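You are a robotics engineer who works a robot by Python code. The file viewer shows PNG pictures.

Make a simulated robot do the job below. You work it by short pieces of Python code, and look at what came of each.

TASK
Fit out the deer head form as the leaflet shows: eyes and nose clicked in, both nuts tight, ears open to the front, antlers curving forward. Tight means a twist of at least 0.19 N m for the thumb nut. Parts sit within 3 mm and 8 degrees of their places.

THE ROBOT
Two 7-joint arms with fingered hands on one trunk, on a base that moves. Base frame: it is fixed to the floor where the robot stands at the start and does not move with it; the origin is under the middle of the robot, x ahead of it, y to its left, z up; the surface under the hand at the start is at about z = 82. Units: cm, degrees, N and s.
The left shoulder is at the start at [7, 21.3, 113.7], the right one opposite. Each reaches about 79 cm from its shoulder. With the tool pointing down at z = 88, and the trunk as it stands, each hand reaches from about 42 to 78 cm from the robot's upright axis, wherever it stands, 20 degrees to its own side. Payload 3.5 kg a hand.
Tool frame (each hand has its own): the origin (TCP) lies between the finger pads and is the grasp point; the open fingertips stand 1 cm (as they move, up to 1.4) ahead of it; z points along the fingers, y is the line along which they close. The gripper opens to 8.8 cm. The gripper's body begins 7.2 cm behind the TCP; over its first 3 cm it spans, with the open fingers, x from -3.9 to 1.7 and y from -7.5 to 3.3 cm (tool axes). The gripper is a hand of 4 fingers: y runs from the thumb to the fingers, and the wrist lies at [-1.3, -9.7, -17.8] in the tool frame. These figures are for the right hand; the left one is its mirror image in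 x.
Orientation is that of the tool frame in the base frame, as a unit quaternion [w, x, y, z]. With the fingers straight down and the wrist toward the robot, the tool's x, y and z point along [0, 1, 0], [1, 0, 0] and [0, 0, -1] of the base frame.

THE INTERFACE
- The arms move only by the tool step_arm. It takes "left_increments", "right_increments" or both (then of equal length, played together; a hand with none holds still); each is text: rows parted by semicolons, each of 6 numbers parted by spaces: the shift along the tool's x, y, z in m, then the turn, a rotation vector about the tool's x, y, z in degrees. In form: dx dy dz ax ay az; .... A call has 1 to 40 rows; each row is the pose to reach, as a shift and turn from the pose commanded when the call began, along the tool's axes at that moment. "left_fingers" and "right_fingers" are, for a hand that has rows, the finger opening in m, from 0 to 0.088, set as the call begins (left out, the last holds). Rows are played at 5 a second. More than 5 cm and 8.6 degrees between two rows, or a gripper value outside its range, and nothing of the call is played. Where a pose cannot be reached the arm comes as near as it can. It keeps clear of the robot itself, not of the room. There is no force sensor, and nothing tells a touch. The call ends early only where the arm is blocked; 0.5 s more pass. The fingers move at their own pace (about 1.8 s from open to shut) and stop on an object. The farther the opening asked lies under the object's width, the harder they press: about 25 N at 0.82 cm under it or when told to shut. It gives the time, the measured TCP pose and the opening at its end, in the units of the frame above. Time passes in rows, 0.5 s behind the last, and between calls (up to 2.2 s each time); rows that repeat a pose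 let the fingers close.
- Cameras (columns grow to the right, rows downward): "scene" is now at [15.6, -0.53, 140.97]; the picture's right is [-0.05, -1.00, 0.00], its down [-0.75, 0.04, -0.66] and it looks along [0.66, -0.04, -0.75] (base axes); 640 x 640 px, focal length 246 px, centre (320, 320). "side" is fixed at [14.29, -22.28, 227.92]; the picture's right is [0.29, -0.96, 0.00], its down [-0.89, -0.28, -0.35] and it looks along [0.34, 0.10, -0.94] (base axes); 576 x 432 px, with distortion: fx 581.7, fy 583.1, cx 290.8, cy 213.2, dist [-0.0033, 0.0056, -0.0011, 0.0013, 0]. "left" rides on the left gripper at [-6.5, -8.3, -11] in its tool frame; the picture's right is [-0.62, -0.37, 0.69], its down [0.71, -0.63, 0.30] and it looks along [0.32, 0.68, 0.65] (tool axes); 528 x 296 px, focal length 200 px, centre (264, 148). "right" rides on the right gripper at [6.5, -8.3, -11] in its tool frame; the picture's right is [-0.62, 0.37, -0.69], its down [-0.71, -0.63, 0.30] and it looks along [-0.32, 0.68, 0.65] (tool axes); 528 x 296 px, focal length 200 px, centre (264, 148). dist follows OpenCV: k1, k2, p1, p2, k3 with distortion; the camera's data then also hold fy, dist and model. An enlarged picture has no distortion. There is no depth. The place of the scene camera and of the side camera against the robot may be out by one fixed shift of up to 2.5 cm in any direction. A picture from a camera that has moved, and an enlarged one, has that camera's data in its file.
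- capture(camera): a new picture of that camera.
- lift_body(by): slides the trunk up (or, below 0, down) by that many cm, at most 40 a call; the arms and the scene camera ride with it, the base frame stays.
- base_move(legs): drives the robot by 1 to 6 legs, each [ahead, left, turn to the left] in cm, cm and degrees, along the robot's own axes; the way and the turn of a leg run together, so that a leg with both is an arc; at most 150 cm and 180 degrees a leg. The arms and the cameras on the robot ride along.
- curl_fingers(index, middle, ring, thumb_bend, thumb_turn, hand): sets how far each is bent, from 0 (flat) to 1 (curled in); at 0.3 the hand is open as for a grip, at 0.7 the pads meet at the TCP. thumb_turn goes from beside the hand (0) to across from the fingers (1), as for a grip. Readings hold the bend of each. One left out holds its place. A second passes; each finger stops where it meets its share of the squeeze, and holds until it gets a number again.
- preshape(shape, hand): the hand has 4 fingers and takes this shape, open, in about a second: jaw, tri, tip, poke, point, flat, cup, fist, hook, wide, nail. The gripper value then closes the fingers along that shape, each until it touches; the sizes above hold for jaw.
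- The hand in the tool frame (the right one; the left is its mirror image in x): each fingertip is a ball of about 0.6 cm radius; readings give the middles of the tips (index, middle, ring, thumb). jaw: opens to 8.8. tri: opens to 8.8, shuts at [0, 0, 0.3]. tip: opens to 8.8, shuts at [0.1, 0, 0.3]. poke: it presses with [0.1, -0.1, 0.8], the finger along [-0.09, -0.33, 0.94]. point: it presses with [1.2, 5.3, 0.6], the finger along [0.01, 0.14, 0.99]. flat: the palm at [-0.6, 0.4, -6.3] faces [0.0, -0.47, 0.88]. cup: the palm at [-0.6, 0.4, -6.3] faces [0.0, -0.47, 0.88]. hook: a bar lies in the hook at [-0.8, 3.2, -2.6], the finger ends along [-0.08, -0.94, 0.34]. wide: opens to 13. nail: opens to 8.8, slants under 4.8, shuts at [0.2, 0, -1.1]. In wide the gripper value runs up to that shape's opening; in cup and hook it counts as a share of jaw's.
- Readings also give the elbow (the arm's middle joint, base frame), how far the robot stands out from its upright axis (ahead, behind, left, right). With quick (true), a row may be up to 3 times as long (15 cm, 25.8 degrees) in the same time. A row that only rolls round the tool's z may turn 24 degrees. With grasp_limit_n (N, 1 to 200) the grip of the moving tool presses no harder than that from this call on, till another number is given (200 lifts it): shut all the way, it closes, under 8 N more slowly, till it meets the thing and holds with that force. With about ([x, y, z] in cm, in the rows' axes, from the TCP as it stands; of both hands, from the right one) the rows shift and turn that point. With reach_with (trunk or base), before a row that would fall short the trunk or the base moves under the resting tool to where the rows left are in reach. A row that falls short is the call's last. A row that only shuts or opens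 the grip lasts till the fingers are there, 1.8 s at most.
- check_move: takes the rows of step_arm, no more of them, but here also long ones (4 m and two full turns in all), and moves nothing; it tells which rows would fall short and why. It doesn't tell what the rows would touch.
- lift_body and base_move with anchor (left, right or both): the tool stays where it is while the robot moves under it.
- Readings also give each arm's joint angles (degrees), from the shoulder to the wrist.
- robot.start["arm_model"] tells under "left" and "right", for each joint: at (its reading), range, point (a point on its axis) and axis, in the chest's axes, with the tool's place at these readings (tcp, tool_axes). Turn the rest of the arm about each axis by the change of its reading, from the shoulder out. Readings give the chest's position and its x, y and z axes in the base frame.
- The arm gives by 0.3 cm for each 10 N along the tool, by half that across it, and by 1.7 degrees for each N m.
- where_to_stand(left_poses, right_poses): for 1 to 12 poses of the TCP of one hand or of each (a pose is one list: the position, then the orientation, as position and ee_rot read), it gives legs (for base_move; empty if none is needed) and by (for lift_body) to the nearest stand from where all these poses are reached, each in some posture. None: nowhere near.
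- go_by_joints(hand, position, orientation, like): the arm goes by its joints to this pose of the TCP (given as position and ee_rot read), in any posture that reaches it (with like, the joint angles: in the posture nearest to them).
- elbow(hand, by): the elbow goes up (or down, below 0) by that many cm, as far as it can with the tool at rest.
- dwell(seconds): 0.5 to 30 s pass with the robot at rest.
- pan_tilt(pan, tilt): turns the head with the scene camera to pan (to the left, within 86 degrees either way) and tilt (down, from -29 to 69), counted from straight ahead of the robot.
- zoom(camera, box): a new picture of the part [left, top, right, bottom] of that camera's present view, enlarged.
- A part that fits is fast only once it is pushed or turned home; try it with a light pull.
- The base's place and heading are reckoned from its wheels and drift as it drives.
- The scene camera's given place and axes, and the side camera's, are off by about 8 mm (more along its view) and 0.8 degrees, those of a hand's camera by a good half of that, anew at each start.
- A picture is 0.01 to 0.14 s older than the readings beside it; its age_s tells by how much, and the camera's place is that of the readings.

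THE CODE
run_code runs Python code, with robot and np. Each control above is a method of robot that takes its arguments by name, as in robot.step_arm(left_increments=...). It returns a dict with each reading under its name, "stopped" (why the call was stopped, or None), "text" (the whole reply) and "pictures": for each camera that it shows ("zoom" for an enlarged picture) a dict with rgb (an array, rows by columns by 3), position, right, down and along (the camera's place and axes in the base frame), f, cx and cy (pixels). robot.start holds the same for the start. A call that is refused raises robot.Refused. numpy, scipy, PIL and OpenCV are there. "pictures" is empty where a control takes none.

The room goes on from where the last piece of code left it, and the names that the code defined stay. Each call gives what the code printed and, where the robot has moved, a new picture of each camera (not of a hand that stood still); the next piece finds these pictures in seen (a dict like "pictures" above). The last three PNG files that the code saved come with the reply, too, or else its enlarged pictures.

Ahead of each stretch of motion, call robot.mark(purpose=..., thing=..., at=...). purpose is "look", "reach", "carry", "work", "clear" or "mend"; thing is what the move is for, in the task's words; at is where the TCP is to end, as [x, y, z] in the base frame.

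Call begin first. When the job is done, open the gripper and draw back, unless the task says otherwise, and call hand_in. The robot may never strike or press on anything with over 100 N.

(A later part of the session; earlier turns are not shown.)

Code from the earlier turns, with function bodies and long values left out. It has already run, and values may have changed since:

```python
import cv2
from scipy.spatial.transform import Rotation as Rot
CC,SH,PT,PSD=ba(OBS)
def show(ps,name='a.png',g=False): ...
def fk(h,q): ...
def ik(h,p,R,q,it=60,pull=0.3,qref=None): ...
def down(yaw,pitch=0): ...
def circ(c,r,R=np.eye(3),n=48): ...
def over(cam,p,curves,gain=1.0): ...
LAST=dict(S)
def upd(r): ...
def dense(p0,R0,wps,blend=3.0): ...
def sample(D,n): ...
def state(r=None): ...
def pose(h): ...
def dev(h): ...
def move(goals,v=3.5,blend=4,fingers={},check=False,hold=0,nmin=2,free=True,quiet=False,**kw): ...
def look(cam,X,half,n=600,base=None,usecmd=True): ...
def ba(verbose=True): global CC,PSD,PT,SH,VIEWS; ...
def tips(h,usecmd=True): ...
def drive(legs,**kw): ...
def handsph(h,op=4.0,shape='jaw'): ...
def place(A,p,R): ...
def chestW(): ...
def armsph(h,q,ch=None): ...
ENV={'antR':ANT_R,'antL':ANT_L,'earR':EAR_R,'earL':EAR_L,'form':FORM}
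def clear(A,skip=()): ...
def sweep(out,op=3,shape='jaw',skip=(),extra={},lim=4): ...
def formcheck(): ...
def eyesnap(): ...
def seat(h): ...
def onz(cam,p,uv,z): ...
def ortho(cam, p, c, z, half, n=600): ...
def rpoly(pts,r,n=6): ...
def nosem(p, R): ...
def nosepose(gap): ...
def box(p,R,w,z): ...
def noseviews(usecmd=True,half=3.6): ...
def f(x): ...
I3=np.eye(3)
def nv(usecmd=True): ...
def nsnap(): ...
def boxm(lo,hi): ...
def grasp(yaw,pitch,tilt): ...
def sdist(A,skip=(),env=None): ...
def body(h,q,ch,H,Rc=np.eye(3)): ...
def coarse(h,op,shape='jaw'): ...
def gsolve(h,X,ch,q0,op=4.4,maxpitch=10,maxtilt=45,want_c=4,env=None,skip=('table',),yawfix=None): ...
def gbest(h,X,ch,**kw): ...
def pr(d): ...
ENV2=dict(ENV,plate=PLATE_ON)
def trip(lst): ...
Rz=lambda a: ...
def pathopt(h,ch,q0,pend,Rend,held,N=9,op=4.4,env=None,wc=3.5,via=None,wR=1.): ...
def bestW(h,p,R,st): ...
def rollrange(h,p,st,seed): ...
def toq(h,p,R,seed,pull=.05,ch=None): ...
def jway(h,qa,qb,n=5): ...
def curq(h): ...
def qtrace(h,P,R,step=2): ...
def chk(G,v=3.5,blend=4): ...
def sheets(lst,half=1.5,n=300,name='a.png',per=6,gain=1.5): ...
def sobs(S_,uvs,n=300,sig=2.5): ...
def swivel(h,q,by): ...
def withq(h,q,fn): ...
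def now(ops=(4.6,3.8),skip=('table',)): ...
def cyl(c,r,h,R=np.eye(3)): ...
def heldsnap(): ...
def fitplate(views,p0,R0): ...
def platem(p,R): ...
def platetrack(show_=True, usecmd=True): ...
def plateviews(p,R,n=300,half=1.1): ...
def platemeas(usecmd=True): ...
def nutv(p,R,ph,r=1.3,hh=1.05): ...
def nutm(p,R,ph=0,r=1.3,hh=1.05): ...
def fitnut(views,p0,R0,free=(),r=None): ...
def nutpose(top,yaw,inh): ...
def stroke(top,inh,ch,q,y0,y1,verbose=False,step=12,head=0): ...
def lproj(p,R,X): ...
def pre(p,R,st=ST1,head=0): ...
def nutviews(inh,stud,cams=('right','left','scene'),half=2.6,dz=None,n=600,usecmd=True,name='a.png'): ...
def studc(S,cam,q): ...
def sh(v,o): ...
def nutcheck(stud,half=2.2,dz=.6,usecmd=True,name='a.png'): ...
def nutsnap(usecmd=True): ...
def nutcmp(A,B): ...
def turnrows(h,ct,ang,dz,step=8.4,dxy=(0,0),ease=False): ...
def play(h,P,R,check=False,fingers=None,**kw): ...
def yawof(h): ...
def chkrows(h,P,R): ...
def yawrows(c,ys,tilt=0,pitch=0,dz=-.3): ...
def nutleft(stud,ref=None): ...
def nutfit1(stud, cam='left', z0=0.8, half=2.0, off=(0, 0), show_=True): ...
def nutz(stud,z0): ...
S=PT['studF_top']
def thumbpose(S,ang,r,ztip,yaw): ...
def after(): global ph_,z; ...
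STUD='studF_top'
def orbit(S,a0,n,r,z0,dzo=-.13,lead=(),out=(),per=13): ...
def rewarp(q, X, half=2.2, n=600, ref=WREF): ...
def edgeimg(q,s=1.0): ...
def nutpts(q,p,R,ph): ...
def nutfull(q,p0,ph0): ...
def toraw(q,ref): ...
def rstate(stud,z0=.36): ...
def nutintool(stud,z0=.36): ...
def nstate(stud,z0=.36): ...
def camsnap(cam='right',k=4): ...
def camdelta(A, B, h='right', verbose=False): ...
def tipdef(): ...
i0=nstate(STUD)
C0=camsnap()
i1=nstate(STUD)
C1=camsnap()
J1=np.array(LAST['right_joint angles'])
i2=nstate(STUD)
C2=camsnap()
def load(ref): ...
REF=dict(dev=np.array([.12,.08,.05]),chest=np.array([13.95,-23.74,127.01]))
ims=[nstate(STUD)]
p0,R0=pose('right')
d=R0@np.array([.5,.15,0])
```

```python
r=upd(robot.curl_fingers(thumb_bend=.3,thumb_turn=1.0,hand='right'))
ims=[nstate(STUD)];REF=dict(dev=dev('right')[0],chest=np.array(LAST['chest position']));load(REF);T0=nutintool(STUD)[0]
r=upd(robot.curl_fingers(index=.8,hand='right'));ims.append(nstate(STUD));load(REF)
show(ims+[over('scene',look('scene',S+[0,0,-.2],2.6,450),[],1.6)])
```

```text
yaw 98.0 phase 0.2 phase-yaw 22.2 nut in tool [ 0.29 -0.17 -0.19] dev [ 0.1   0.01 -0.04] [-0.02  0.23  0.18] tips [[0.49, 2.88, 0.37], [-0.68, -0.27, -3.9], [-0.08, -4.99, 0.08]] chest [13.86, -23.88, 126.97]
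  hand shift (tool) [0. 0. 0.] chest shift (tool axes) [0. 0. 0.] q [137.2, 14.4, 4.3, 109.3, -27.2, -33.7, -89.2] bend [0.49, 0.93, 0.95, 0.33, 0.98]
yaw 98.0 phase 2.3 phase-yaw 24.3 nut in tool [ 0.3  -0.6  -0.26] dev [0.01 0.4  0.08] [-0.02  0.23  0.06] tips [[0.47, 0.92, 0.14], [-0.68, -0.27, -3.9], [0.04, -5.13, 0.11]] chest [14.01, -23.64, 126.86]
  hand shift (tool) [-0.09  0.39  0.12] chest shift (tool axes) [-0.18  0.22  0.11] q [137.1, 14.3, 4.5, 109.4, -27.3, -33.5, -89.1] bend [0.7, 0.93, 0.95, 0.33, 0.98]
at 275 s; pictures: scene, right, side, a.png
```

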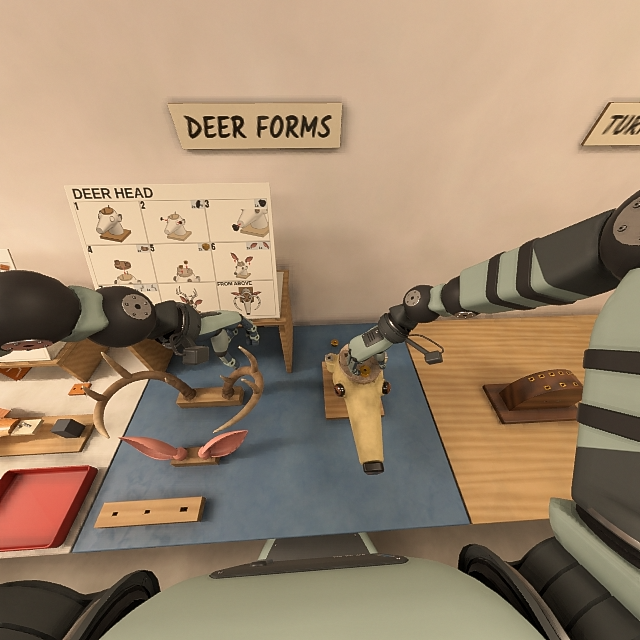

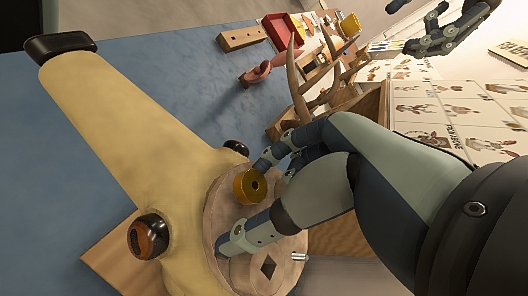

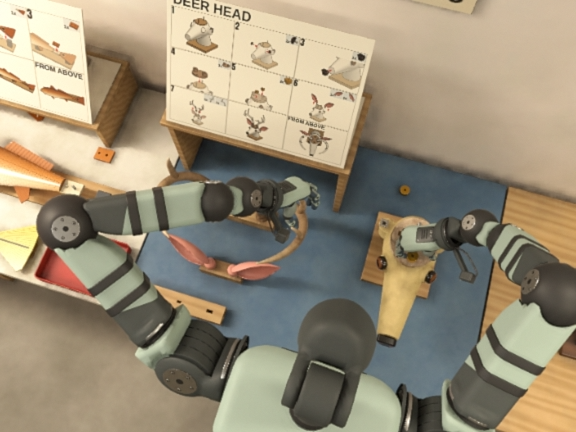

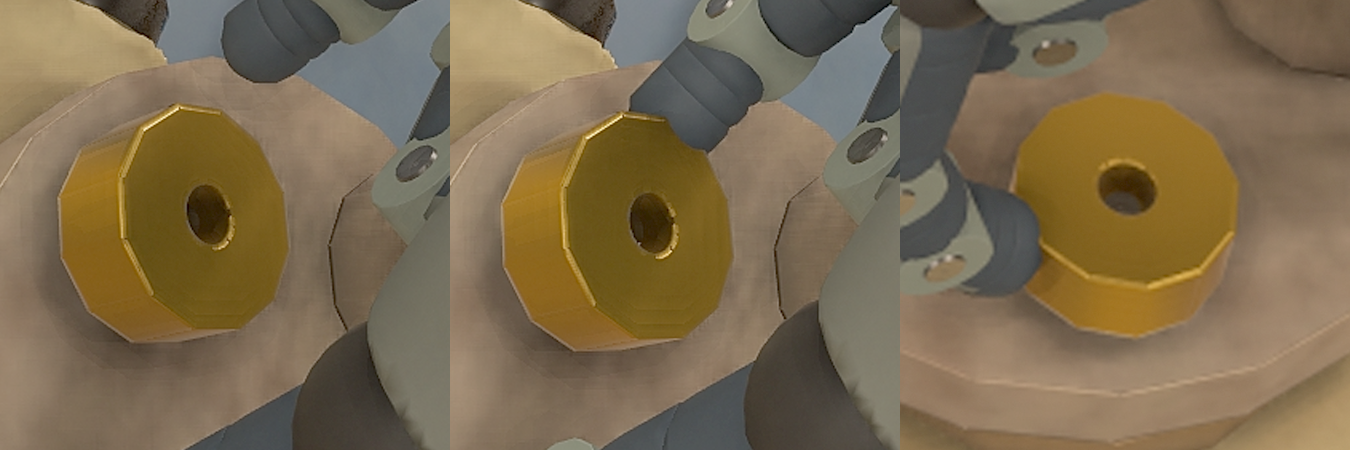

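```python
def torq(T0f,k=65.):
    t,ph=nutintool(STUD);sh=(T0f-t)[:2];sh2=(dev('right')[0]-REF['dev'])[:2];tip=np.array(LAST['right_fingertips'][0])[:2];r_=tip-t[:2];n=r_/np.linalg.norm(r_)
    for s_ in(sh,sh2):
        F=-k*s_;print('   shift',s_,'normal %.0f N tangent %.0f N torque %.2f'%(-F@n,n[0]*F[1]-n[1]*F[0],.0128*(n[0]*F[1]-n[1]*F[0])),'tip-nut',r_)
ims=[];Tf=T0.copy()
for d in([-.5,-.25,0],[-.4,-.2,0]):
    p0,R0=pose('right');d=np.array(d);Tf=Tf-d
    r=play('right',np.array([p0+R0@d*.5,p0+R0@d]),np.array([R0]*2));ims.append(nstate(STUD));load(REF);torq(Tf)
show(ims+[over('scene',look('scene',S+[0,0,-.2],2.6,450),[],1.6)])
```

```text
right 2 rows 0.6 s; at [ 57.74 -36.27 105.6 ] yaw 98 dev [0.42 0.57 0.05] [-0.02  0.34 -0.06] open 4.59 q [136.  14.   5. 108. -28. -34. -89.]
yaw 98.0 phase 29.0 phase-yaw 21.0 nut in tool [ 0.51 -0.54 -0.23] dev [0.42 0.57 0.05] [-0.02  0.34 -0.06] tips [[0.56, 0.98, 0.14], [-0.68, -0.27, -3.9], [0.04, -5.13, 0.11]] chest [13.77, -23.66, 126.92]
  hand shift (tool) [0.32 0.56 0.09] chest shift (tool axes) [0.06 0.23 0.05] q [136.5, 14.4, 4.6, 108.3, -27.5, -34.4, -88.9] bend [0.69, 0.93, 0.95, 0.34, 0.98]
   shift [0.28 0.62] normal 41 N tangent 17 N torque 0.22 tip-nut [0.05 1.52]
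   shift [0.32 0.56] normal 37 N tangent 20 N torque 0.25 tip-nut [0.05 1.52]
right 2 rows 0.8 s; at [ 58.17 -36.41 105.6 ] yaw 98 dev [ 0.03  0.51 -0.03] [-0.12  0.11 -0.06] open 4.66 q [136.  15.   5. 107. -28. -35. -89.]
yaw 98.0 phase 23.8 phase-yaw 15.8 nut in tool [ 1.28 -0.26 -0.21] dev [ 0.03  0.51 -0.03] [-0.12  0.11 -0.06] tips [[0.48, 1.08, 0.08], [-0.68, -0.27, -3.9], [0.04, -5.13, 0.11]] chest [13.93, -23.64, 126.94]
  hand shift (tool) [-0.07  0.5   0.01] chest shift (tool axes) [-0.1   0.23  0.03] q [135.9, 14.7, 4.7, 106.6, -27.6, -35.3, -88.7] bend [0.68, 0.93, 0.95, 0.34, 0.97]
   shift [-0.09  0.54] normal 33 N tangent 13 N torque 0.17 tip-nut [-0.8   1.34]
   shift [-0.07  0.5 ] normal 30 N tangent 13 N torque 0.17 tip-nut [-0.8   1.34]
at 276 s; pictures: scene, right, side, a.png
```

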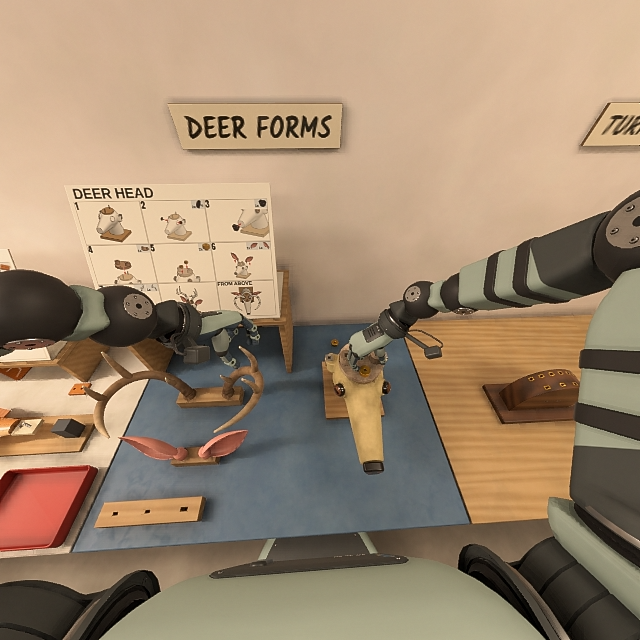

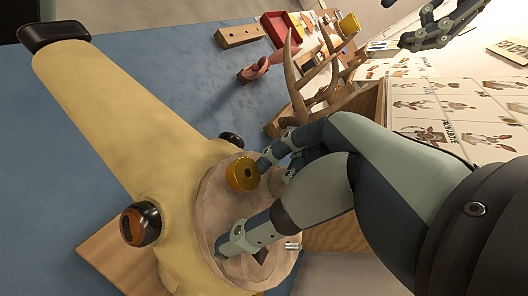

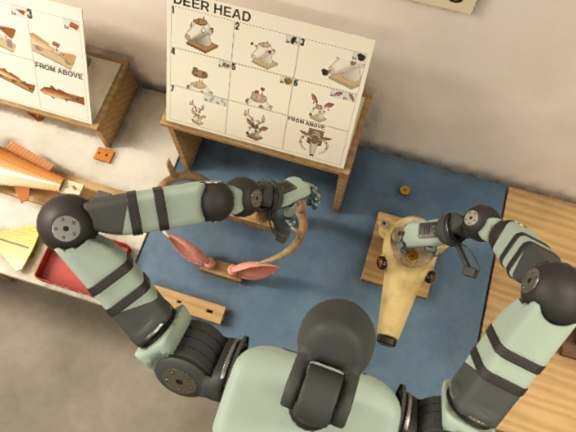

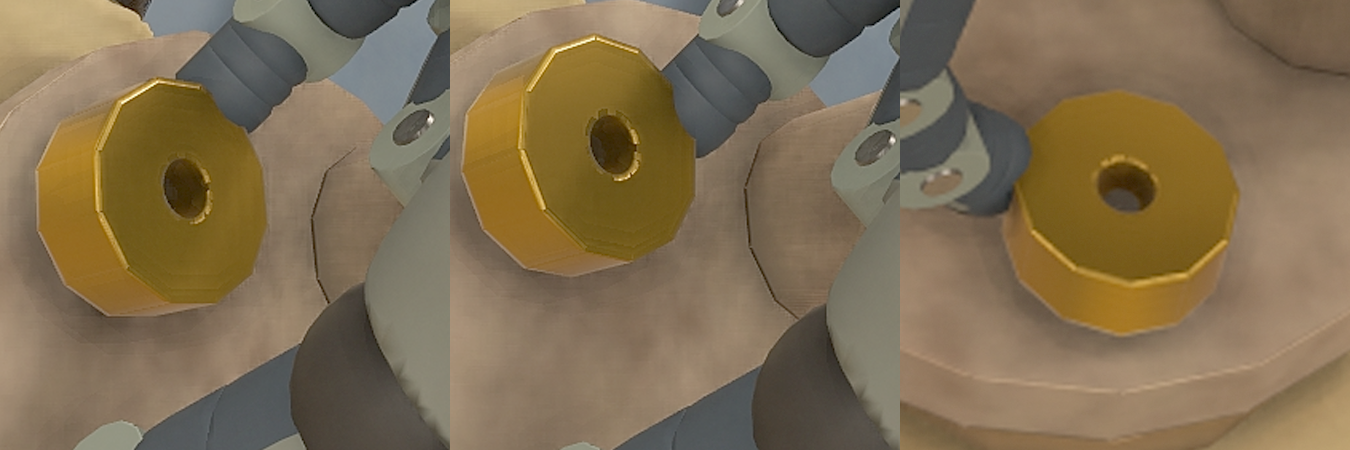

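```python
ims=[]
for d in([-.05,-.28,-.03],[-.05,-.28,-.03]):
    p0,R0=pose('right');d=np.array(d)*[1,1,-1];Tf=Tf-d
    r=play('right',np.array([p0+R0@d*.5,p0+R0@d]),np.array([R0]*2));ims.append(nstate(STUD));load(REF);torq(Tf)
show(ims+[over('scene',look('scene',S+[0,0,-.2],2.6,450),[],1.6)])
```

```text
right 2 rows 0.8 s; at [ 58.26 -36.68 105.57] yaw 98 dev [-0.1   0.41 -0.17] [-0.12  0.11  0.18] open 4.67 q [136.  15.   4. 107. -28. -35. -89.]
yaw 98.0 phase 23.5 phase-yaw 15.5 nut in tool [ 1.37 -0.08 -0.15] dev [-0.1   0.41 -0.17] [-0.12  0.11  0.18] tips [[0.48, 1.15, 0.27], [-0.68, -0.27, -3.9], [-0.01, -5.02, 0.13]] chest [13.94, -23.49, 127.06]
  hand shift (tool) [-0.2   0.4  -0.13] chest shift (tool axes) [-0.13  0.38 -0.09] q [136.0, 14.9, 4.5, 106.6, -27.7, -35.4, -88.8] bend [0.67, 0.93, 0.95, 0.34, 0.98]
   shift [-0.13  0.64] normal 39 N tangent 18 N torque 0.23 tip-nut [-0.89  1.23]
   shift [-0.2  0.4] normal 29 N tangent 5 N torque 0.06 tip-nut [-0.89  1.23]
right 2 rows 0.9 s; at [ 58.35 -36.95 105.54] yaw 98 dev [ 0.08  0.79 -0.09] [-0.11 -0.01  0.18] open 4.2 q [136.  15.   4. 106. -28. -36. -89.]
yaw 98.0 phase 24.4 phase-yaw 16.4 nut in tool [ 1.42  0.1  -0.15] dev [ 0.08  0.79 -0.09] [-0.11 -0.01  0.18] tips [[0.47, 1.37, 0.24], [-0.68, -0.27, -3.9], [0.09, -4.39, 0.24]] chest [13.91, -23.46, 127.06]
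  hand shift (tool) [-0.02  0.78 -0.05] chest shift (tool axes) [-0.11  0.41 -0.09] q [135.9, 15.1, 4.3, 106.3, -27.8, -35.6, -89.0] bend [0.65, 0.93, 0.95, 0.37, 0.98]
   shift [-0.12  0.74] normal 43 N tangent 22 N torque 0.28 tip-nut [-0.95  1.27]
   shift [-0.02  0.78] normal 41 N tangent 29 N torque 0.38 tip-nut [-0.95  1.27]
at 278 s; pictures: scene, right, side, a.png
```

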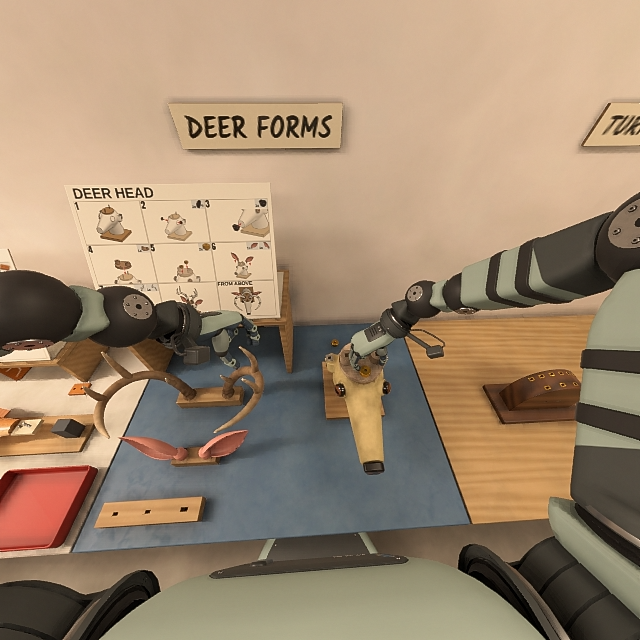

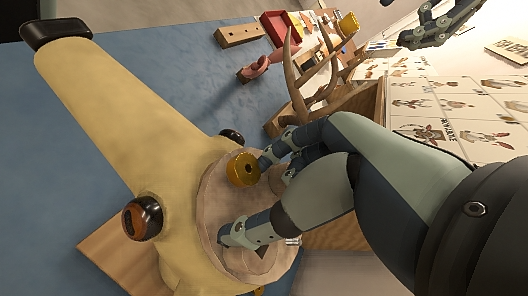

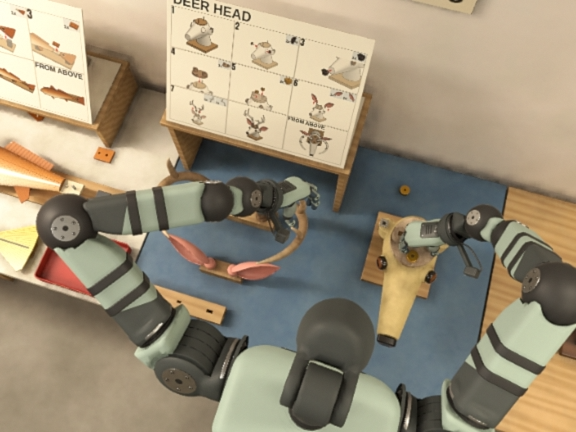

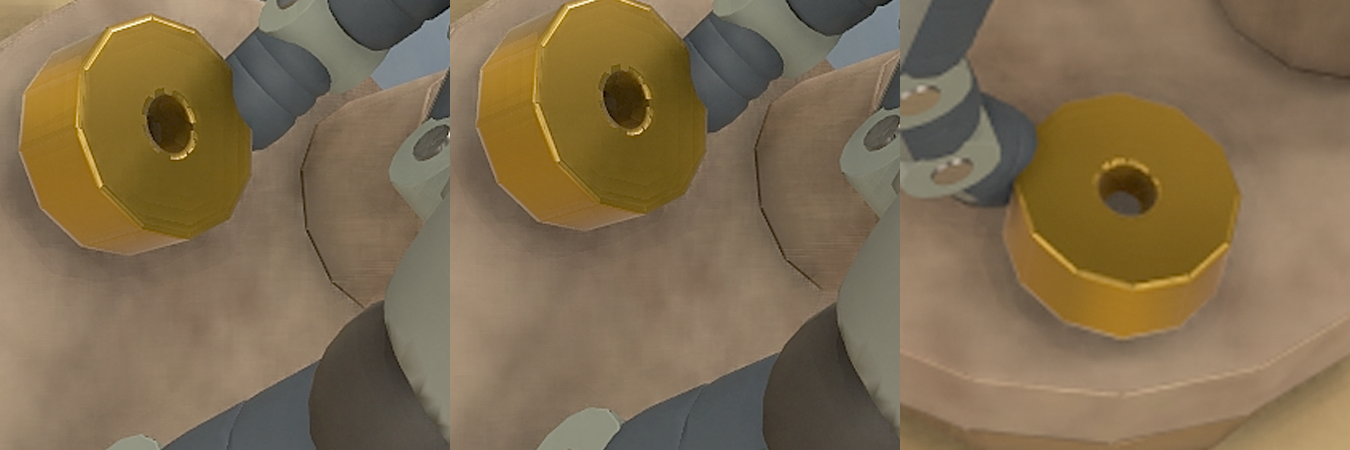

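```python
ims=[]
for d in([-.3,-.12,0],):
    p0,R0=pose('right');d=np.array(d);Tf=Tf-d
    r=play('right',np.array([p0+R0@d*.5,p0+R0@d]),np.array([R0]*2));ims.append(nstate(STUD));load(REF);torq(Tf)
show(ims+[over('scene',look('scene',S+[0,0,-.2],2.6,450),[],1.6),over('scene',look('scene',S+[2,-3,0],4,450),[],1.6),over('right',look('right',S+[2,-3,0],4,450),[],1.6)])
```

```text
right 2 rows 0.9 s; at [ 58.66 -37.03 105.54] yaw 98 dev [-0.13  0.39  0.06] [-0.11 -0.01  0.29] open 3.23 q [136.  15.   4. 105. -28. -36. -89.]
yaw 98.0 phase 23.7 phase-yaw 15.7 nut in tool [ 1.93  0.48 -0.25] dev [-0.13  0.39  0.06] [-0.11 -0.01  0.29] tips [[0.52, 0.96, 0.13], [-0.68, -0.27, -3.9], [0.59, -3.68, 0.43]] chest [14.12, -23.65, 126.98]
  hand shift (tool) [-0.23  0.38  0.1 ] chest shift (tool axes) [-0.29  0.19 -0.01] q [135.6, 15.2, 4.3, 105.4, -27.8, -36.0, -88.8] bend [0.7, 0.93, 0.95, 0.37, 0.95]
   shift [-0.33  0.48] normal 31 N tangent 22 N torque 0.29 tip-nut [-1.41  0.48]
   shift [-0.23  0.38] normal 22 N tangent 19 N torque 0.24 tip-nut [-1.41  0.48]
at 279 s; pictures: scene, right, side, a.png
```

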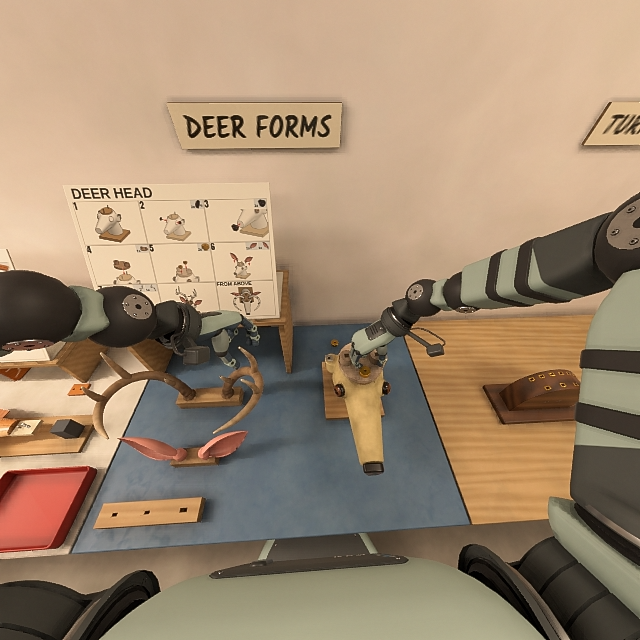

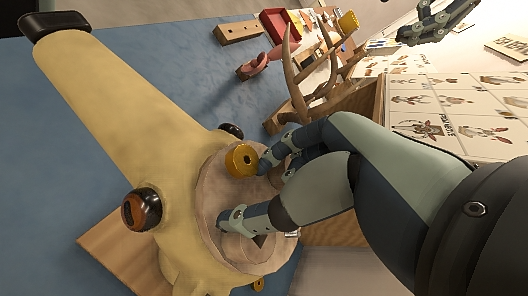

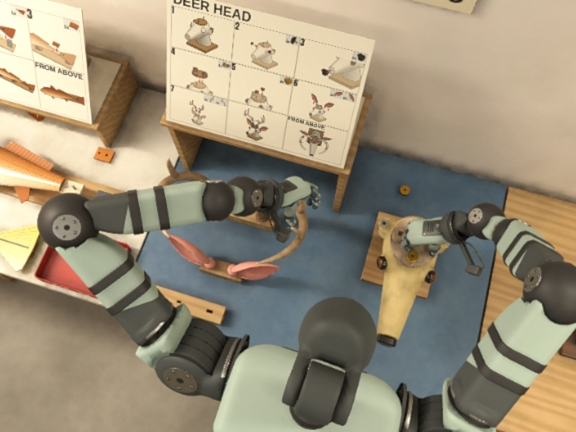

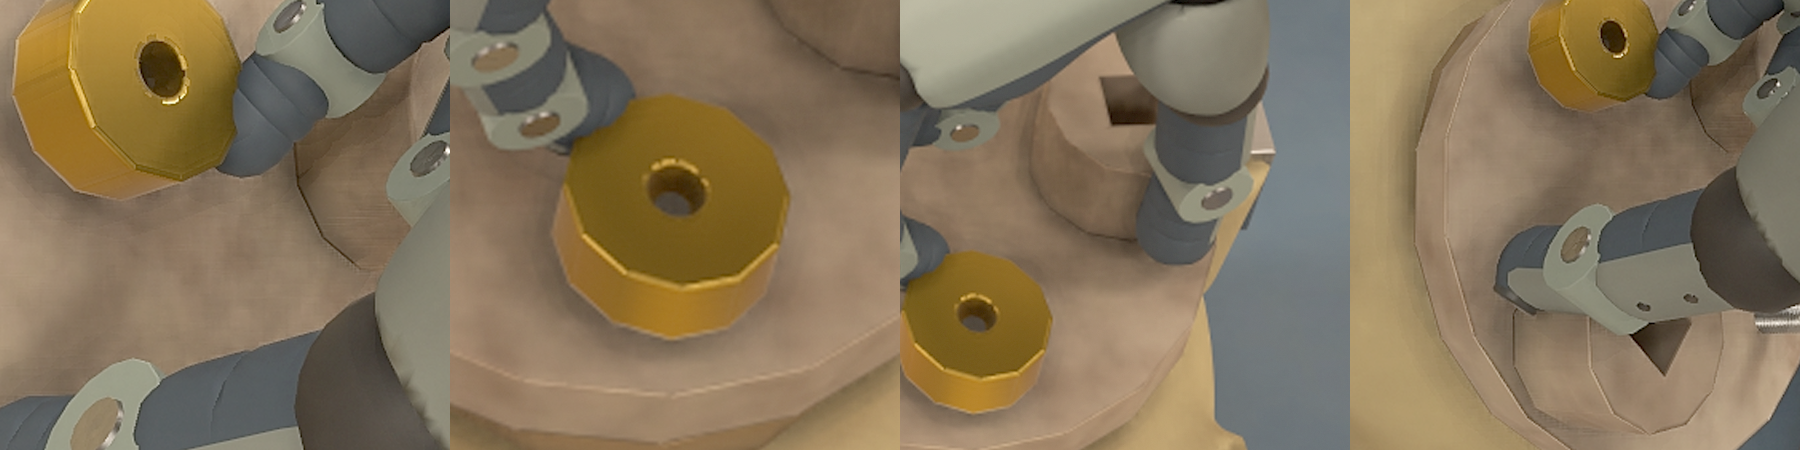

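```python
robot.mark(purpose="clear",thing="thumb nut",at=[57.5,-36.6,112])
r=upd(robot.curl_fingers(index=.52,thumb_bend=.5,hand='right'))
i0=nstate(STUD);load(REF)
z,ph_,im=nutz(STUD,.5)
show([i0,cv2.resize(im,(450,450)),over('scene',look('scene',S+[0,0,-.2],2.6,450),[],1.6)])
print(PT['nut2'],chestW()[0])
ENV.update(plate=ENV2['plate'])
for st in [(21,-22,122),(20,-14,122),(21,-26,122),(22,-24,120),(18,-22,120),(14,-24,118),(21,-22,127)]:
    print(st);pr(gbest('right',PT['nut2']-[0,0,.55],[st[0],st[1],st[2]],maxpitch=5,maxtilt=12,env=ENV2))
```

```text
yaw 98.0 phase 21.8 phase-yaw 13.8 nut in tool [ 1.6   0.97 -0.21] dev [ 0.17 -0.03 -0.09] [-0.02  0.23  0.29] tips [[0.45, 2.8, -0.11], [-0.68, -0.27, -3.9], [0.43, -2.83, 0.38]] chest [13.89, -23.89, 127.05]
  hand shift (tool) [ 0.07 -0.04 -0.05] chest shift (tool axes) [-0.03 -0.01 -0.08] q [135.5, 15.3, 4.0, 105.3, -27.7, -36.4, -89.0] bend [0.52, 0.93, 0.95, 0.55, 0.98]
nut top above stud top 0.34 phase 25.1 du -12.7 ref [-3.12  4.55] 1.0
[ 81.59 -33.17  83.68] [ 14.32 -24.16 127.05]
(21, -22, 122)
    {'cost': 0.0, 'q': [84.0, 10.0, 28.0, 37.0, -15.0, -49.0, -90.0], 'err': 0.0, 'clear': 4.0, 'margin': 33, 'yaw': 88, 'pitch': 0, 'tilt': -4, 'W': [81.0, -43.0, 101.0], 'elb': [57.0, -47.0, 116.0]}
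(20, -14, 122)
    {'cost': 0.75, 'q': [96.0, -4.0, -24.0, 61.0, -36.0, 0.0, 4.0], 'err': 0.09, 'clear': 3.1, 'margin': 19, 'yaw': 18, 'pitch': -5, 'tilt': 8, 'W': [75.0, -39.0, 102.0], 'elb': [56.0, -35.0, 123.0]}
(21, -26, 122)
    {'cost': 0.0, 'q': [81.0, 5.0, 29.0, 30.0, -14.0, -51.0, -83.0], 'err': 0.0, 'clear': 4.0, 'margin': 28, 'yaw': 85, 'pitch': 0, 'tilt': -1, 'W': [82.0, -43.0, 101.0], 'elb': [56.0, -48.0, 115.0]}
(22, -24, 120)
code65:27: RuntimeWarning: invalid value encountered in arccos
  m=np.minimum(q-lo,hi-q);tilt=np.degrees(np.arccos(-R[2,2]));pitch=np.degrees(np.arcsin(R[2,1]))
Traceback (most recent call last):
  File "code152", line 9, in <module>
    print(st);pr(gbest('right',PT['nut2']-[0,0,.55],[st[0],st[1],st[2]],maxpitch=5,maxtilt=12,env=ENV2))
                 ~~~~~^^^^^^^^^^^^^^^^^^^^^^^^^^^^^^^^^^^^^^^^^^^^^^^^^^^^^^^^^^^^^^^^^^^^^^^^^^^^^^^^^
  File "code65", line 35, in gbest
    return min((gsolve(h,np.array(X,float),ch,s,**kw) for s in seeds),key=lambda d:d['cost'])
  File "code65", line 35, in <genexpr>
    return min((gsolve(h,np.array(X,float),ch,s,**kw) for s in seeds),key=lambda d:d['cost'])
                ~~~~~~^^^^^^^^^^^^^^^^^^^^^^^^^^^^^^^
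  File "code65", line 30, in gsolve
    r=least_squares(f,np.clip(q0,lo+1,hi-1),bounds=(lo,hi),x_scale=20,max_nfev=40);q=r.x
ValueError: array must not contain infs or NaNs
at 280 s; pictures: scene, right, side, a.png
```

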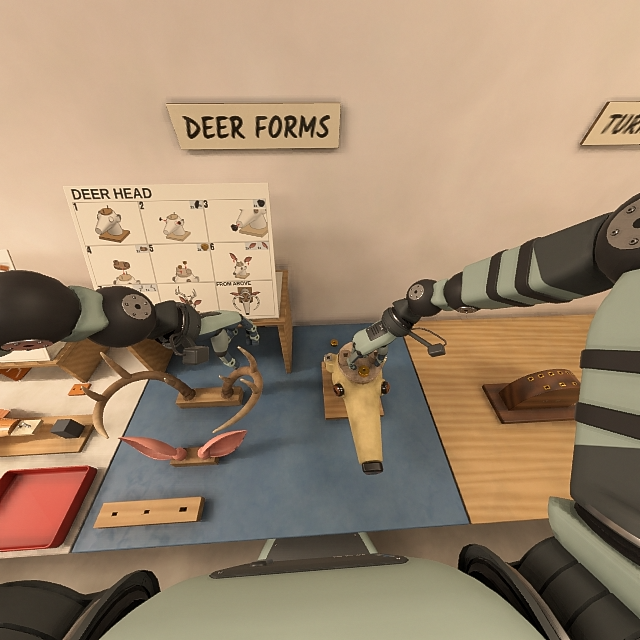

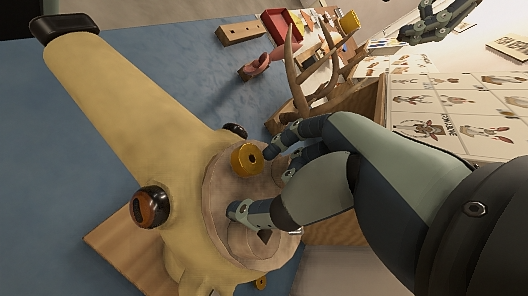

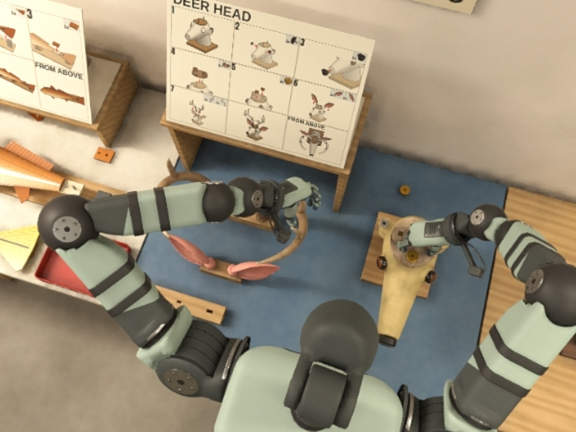

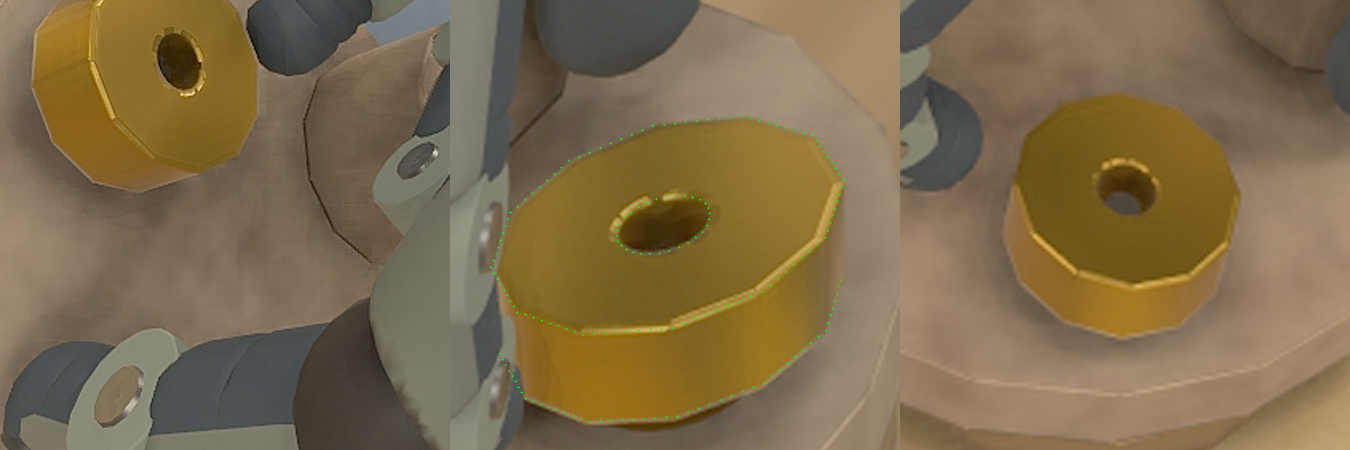

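```python
N2p=PT['nut2'];ENV['plate']=np.vstack([ENV2['plate'],[np.r_[PT['studF_top']-[0,0,.5],1.5]]])
def simpath(h,q,ch,way,op=4.4,v=3.5,held=None,skip=('table',),step=2):
    ch=np.array(ch,float);t,R0,_,_=fk(h,q);D=dense(t+ch,R0,way,4);n=2
    while True:
        P,R=sample(D,n);Pa=np.vstack([t+ch,P]);Ra=np.concatenate([[R0],R])
        if np.linalg.norm(np.diff(Pa,axis=0),axis=1).max()<=v and max(np.degrees(Rot.from_matrix(Ra[i].T@Ra[i+1]).magnitude()) for i in range(n))<=8.2: break
        n+=1
    H=handsph(h,op);H=H if held is None else np.vstack([H,held])
    for i,(p,Q) in enumerate(zip(P,R)):
        q,e,m,pts=ik(h,p-ch,Q,q,14,pull=.05);A=np.vstack([place(H,p,Q),armsph(h,q,(ch,I3))]);c=clear(A,skip);k=min(c,key=c.get)
        if step and(i%step==0 or i==n-1): print(' ',i+1,np.round(p),np.round(q),'err',round(e,1),'mg',round(m),'elb',np.round(pts[3]+ch),k,round(c[k],1))
    return q
for st in([21.3,-24,127],[22,-24,127]):
    print(st);ch=np.array(st,float);q=ik('right',np.array([58.3,-37,110.5])-chestW()[0],down(98),curq('right'),30,pull=.05)[0]
    Rg=grasp(88,0,-6);pg=N2p+[0,0,-.2]
    q=simpath('right',q,ch,[(np.array([79,-35,108.]),down(93)),(pg+[0,0,10],Rg),(pg,Rg)])
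    A=np.vstack([place(handsph('left',4),pose('left')[0]+ch-chestW()[0],pose('left')[1]),armsph('left',curq('left'),(ch,I3))]);print({k:round(v,1) for k,v in clear(A).items() if v<8})
```

```text
[21.3, -24, 127]
  1 [ 66. -37. 110.] [140.  16.   6. 102. -27. -43. -84.] err 0.0 mg 30 elb [ 48. -53. 147.] plate 4.6
  3 [ 72. -36. 109.] [130.  16.  12.  86. -27. -48. -79.] err 0.0 mg 39 elb [ 52. -53. 143.] plate 7.2
  5 [ 79. -35. 107.] [117.  14.  18.  65. -26. -55. -75.] err 0.0 mg 37 elb [ 55. -51. 138.] wall 7.7
  7 [ 80. -34. 101.] [108.  11.  18.  60. -25. -47. -78.] err 0.0 mg 34 elb [ 57. -50. 133.] wall 7.0
  9 [ 81. -33.  94.] [ 98.   9.  18.  53. -24. -41. -80.] err 0.0 mg 32 elb [ 57. -49. 128.] ftop 5.6
  11 [ 82. -33.  87.] [ 83.   7.  21.  38. -24. -43. -83.] err 0.0 mg 30 elb [ 57. -48. 121.] form 3.7
  13 [ 82. -33.  83.] [ 71.   4.  28.  20. -19. -50. -89.] err 0.0 mg 18 elb [ 55. -46. 115.] plate 2.6
{'antR': np.float64(6.3), 'leaflet': np.float64(3.9)}
[22, -24, 127]
  1 [ 67. -37. 110.] [140.  16.   6. 103. -27. -43. -84.] err 0.0 mg 30 elb [ 49. -53. 147.] form 4.8
  3 [ 73. -36. 109.] [130.  16.  12.  86. -27. -47. -79.] err 0.0 mg 39 elb [ 52. -53. 143.] plate 7.6
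  5 [ 79. -35. 107.] [118.  14.  17.  67. -26. -53. -75.] err 0.0 mg 37 elb [ 56. -51. 138.] wall 7.5
  7 [ 80. -34. 101.] [109.  12.  17.  63. -25. -45. -78.] err 0.0 mg 35 elb [ 57. -50. 134.] wall 7.0
  9 [ 81. -33.  94.] [ 99.   9.  17.  56. -24. -39. -81.] err 0.0 mg 32 elb [ 58. -49. 129.] ftop 5.5
  11 [ 82. -33.  87.] [ 86.   8.  20.  42. -24. -40. -83.] err 0.0 mg 31 elb [ 58. -48. 122.] form 3.7
  13 [ 82. -33.  83.] [ 75.   6.  24.  28. -23. -45. -85.] err 0.0 mg 26 elb [ 57. -47. 117.] form 3.6
{'antR': np.float64(6.1), 'shelf': np.float64(8.0), 'leaflet': np.float64(3.2)}
at 280 s; pictures: none, as the robot has not moved
```

```python
p0,R0=pose('right')
r=move({'right':[(p0+[-.4,0,2],R0),(p0+[0,0,5.5],down(96))]},v=2.5,blend=1)
robot.mark(purpose="reach",thing="second thumb nut",at=[81.6,-33.2,83.5])
r=upd(robot.preshape(shape='tri',hand='right'))
cW,RcW=chestW();d=RcW.T@(np.array([21.7,-24.1,127])-cW)
r=drive([[float(d[0]),float(d[1]),0.]]);state();print(chestW()[0],LAST['stands out'])
SS=sheets([('scene',k) for k in('earL','earR','studB_top','nut2','arackFL','hole1')]+[('left',k) for k in('earL','studB_top','nut2')]+[('scene','rackFR')]+[('right',k) for k in('earR','studB_top')],1.5)
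```

```text
right 3 rows; at [ 58.66 -37.03 111.04] dev(tool) [0.16 0.1  0.11] [-0.01  0.11  0.13] open 3.73
base [21.17, -23.56, 0.3]
left [ 62.46 -12.42 117.01] z [-0.109, -0.235, -0.966] y [0.907, -0.422, 0.001] open 4.05 q [148.1, 51.9, 50.4, 133.8, 40.5, -6.1, -25.2] elb [39.95, 19.25, 143.13]
right [ 66.09 -37.02 111.01] z [-0.0, -0.0, -1.0] y [-0.104, 0.995, 0.0] open 8.8 q [144.2, 16.4, 4.5, 107.2, -27.4, -40.8, -83.4] elb [47.3, -52.98, 148.36]
t 284.4 stopped None base [21.17, -23.56, 0.3] chest [21.62, -23.75, 126.94]
[ 22.05 -24.05 126.94] [51.2, 26.5, 50.5, 35.4]
at 284 s; pictures: scene, right, left, side, a.png
```

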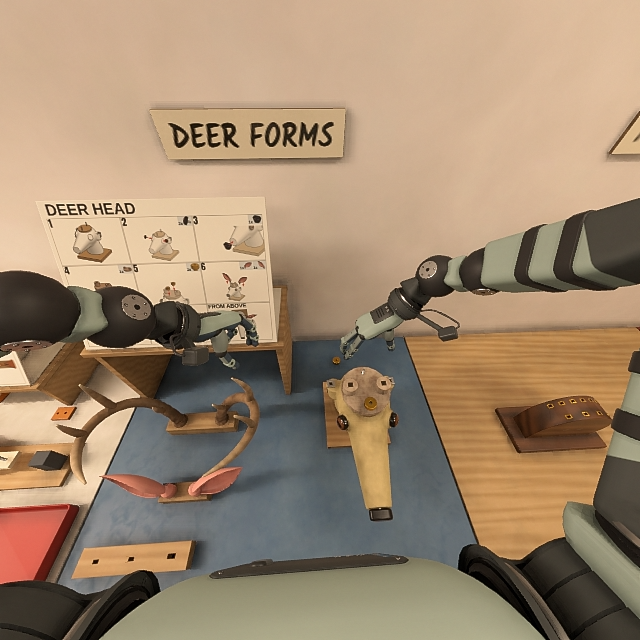

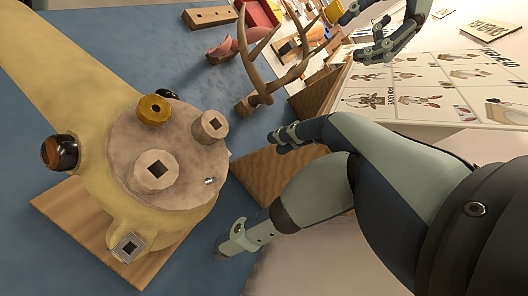

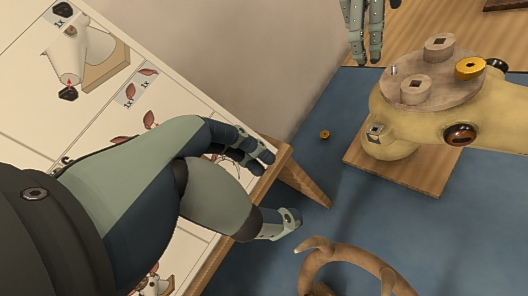

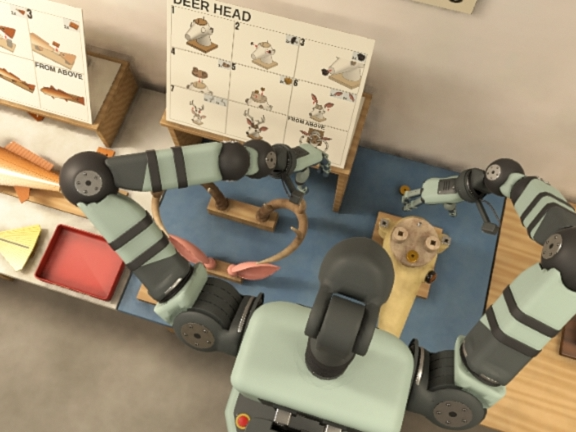

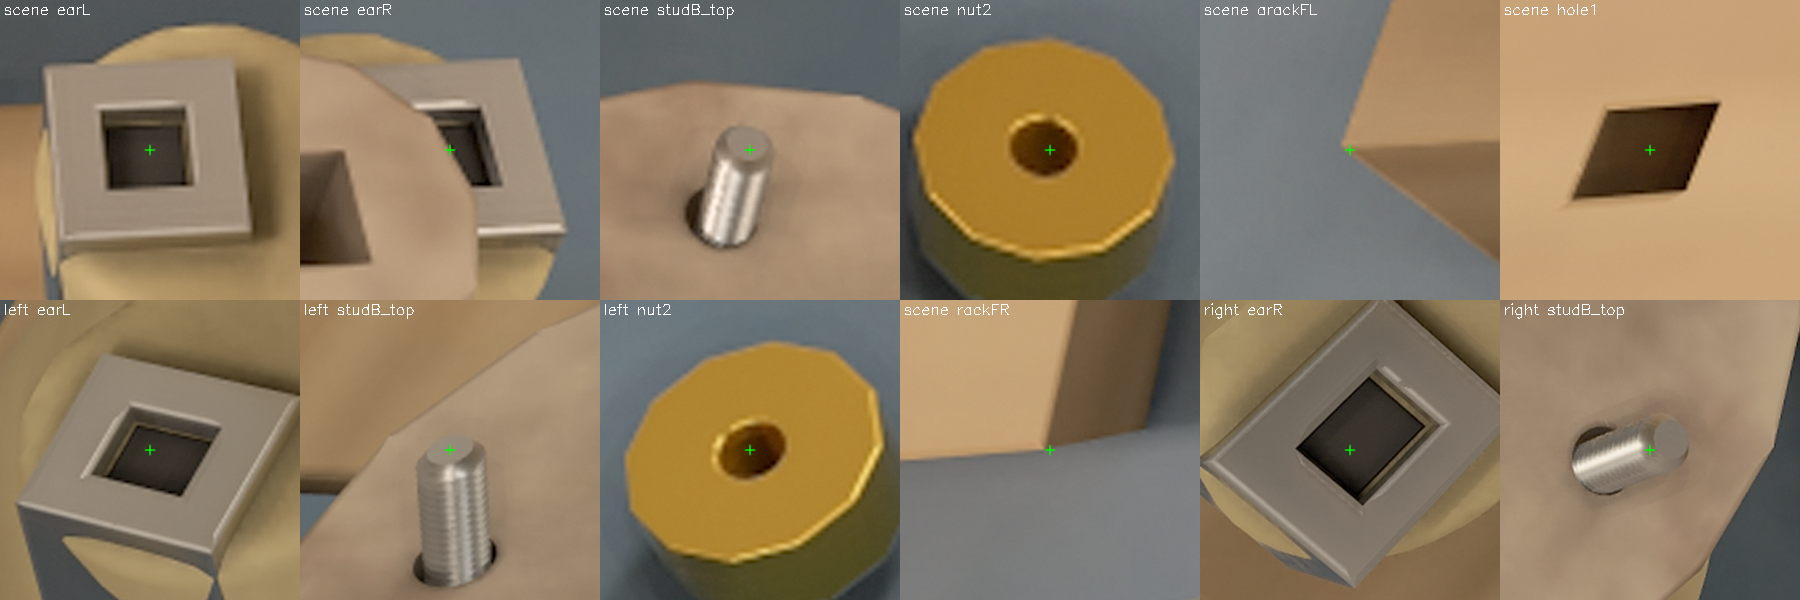

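```python
sobs(SS,[(145,147),None,(743,146),(1043,146),(1342,147),(1645,152),(152,449),(450,449),(749,448),(1043,449),(1371,437),(1671,438)])
ba(False);N2p=PT['nut2'];print(N2p,PT['studB_top'])
Rg=grasp(88,0,-5);pg=N2p+[0,0,-.3]
G={'right':[(np.array([79,-35,108.]),down(93)),(pg+[0,0,10],Rg),(pg+[0,0,2.2],Rg)]}
out=chk(G);sweep(out,op=4.4,skip=('table',));print(chkrows('right',np.vstack([out['right'][0],[pg-[0,0,.3]]]),np.concatenate([out['right'][1],[Rg]])))
r=move(G,fingers={'right':4.2});state();now()
q=look('right',N2p,3,600);show([over('right',q,nutm(N2p,I3),1.6),over('left',look('left',N2p+[0,0,1],4,600),nutm(N2p,I3)+[circ(t,.6) for t in tips('right')[[0,1,3]]],1.6),over('side',look('side',N2p+[0,0,1],4,600),nutm(N2p,I3)+[circ(t,.6) for t in tips('right')[[0,1,3]]],1.6)])
```

```text
rms 0.53 stand [ 0.42 -0.34 -0.25] [0.07 0.09 0.09]
  out arackFL ('left', 0) [-3.08 -0.78]
  out baseFL ('left', 8.4) [-4.06 -0.39]
[ 81.57 -33.15  83.71] [ 64.67 -36.56 105.37]
13 rows: every row is in reach
right joint margin 29 last q [ 81.   7.  21.  36. -24. -43. -83.] err 0.0 {'form': (3.7, 12)}
arm-arm 17.5
every row is in reach
right 13 rows; at [ 81.57 -33.15  85.61] dev(tool) [-0.08  0.09 -0.01] [ 0.17 -0.05  0.31] open 4.26
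left [ 62.46 -12.5  117.01] z [-0.109, -0.235, -0.966] y [0.906, -0.423, 0.001] open 4.05 q [148.0, 51.8, 50.4, 133.8, 40.5, -6.1, -25.2] elb [39.95, 19.25, 143.13]
right [ 81.59 -33.13  85.62] z [0.087, -0.004, -0.996] y [0.036, 0.999, -0.001] open 4.26 q [81.7, 6.5, 19.3, 36.4, -26.1, -42.0, -80.5] elb [56.69, -46.95, 120.19]
t 288.0 stopped None base [21.15, -23.56, 0.3] chest [21.41, -23.87, 127.07]
left {'leaflet': 3.3}
right {'form': 3.7}
at 288 s; pictures: scene, right, side, a.png
```

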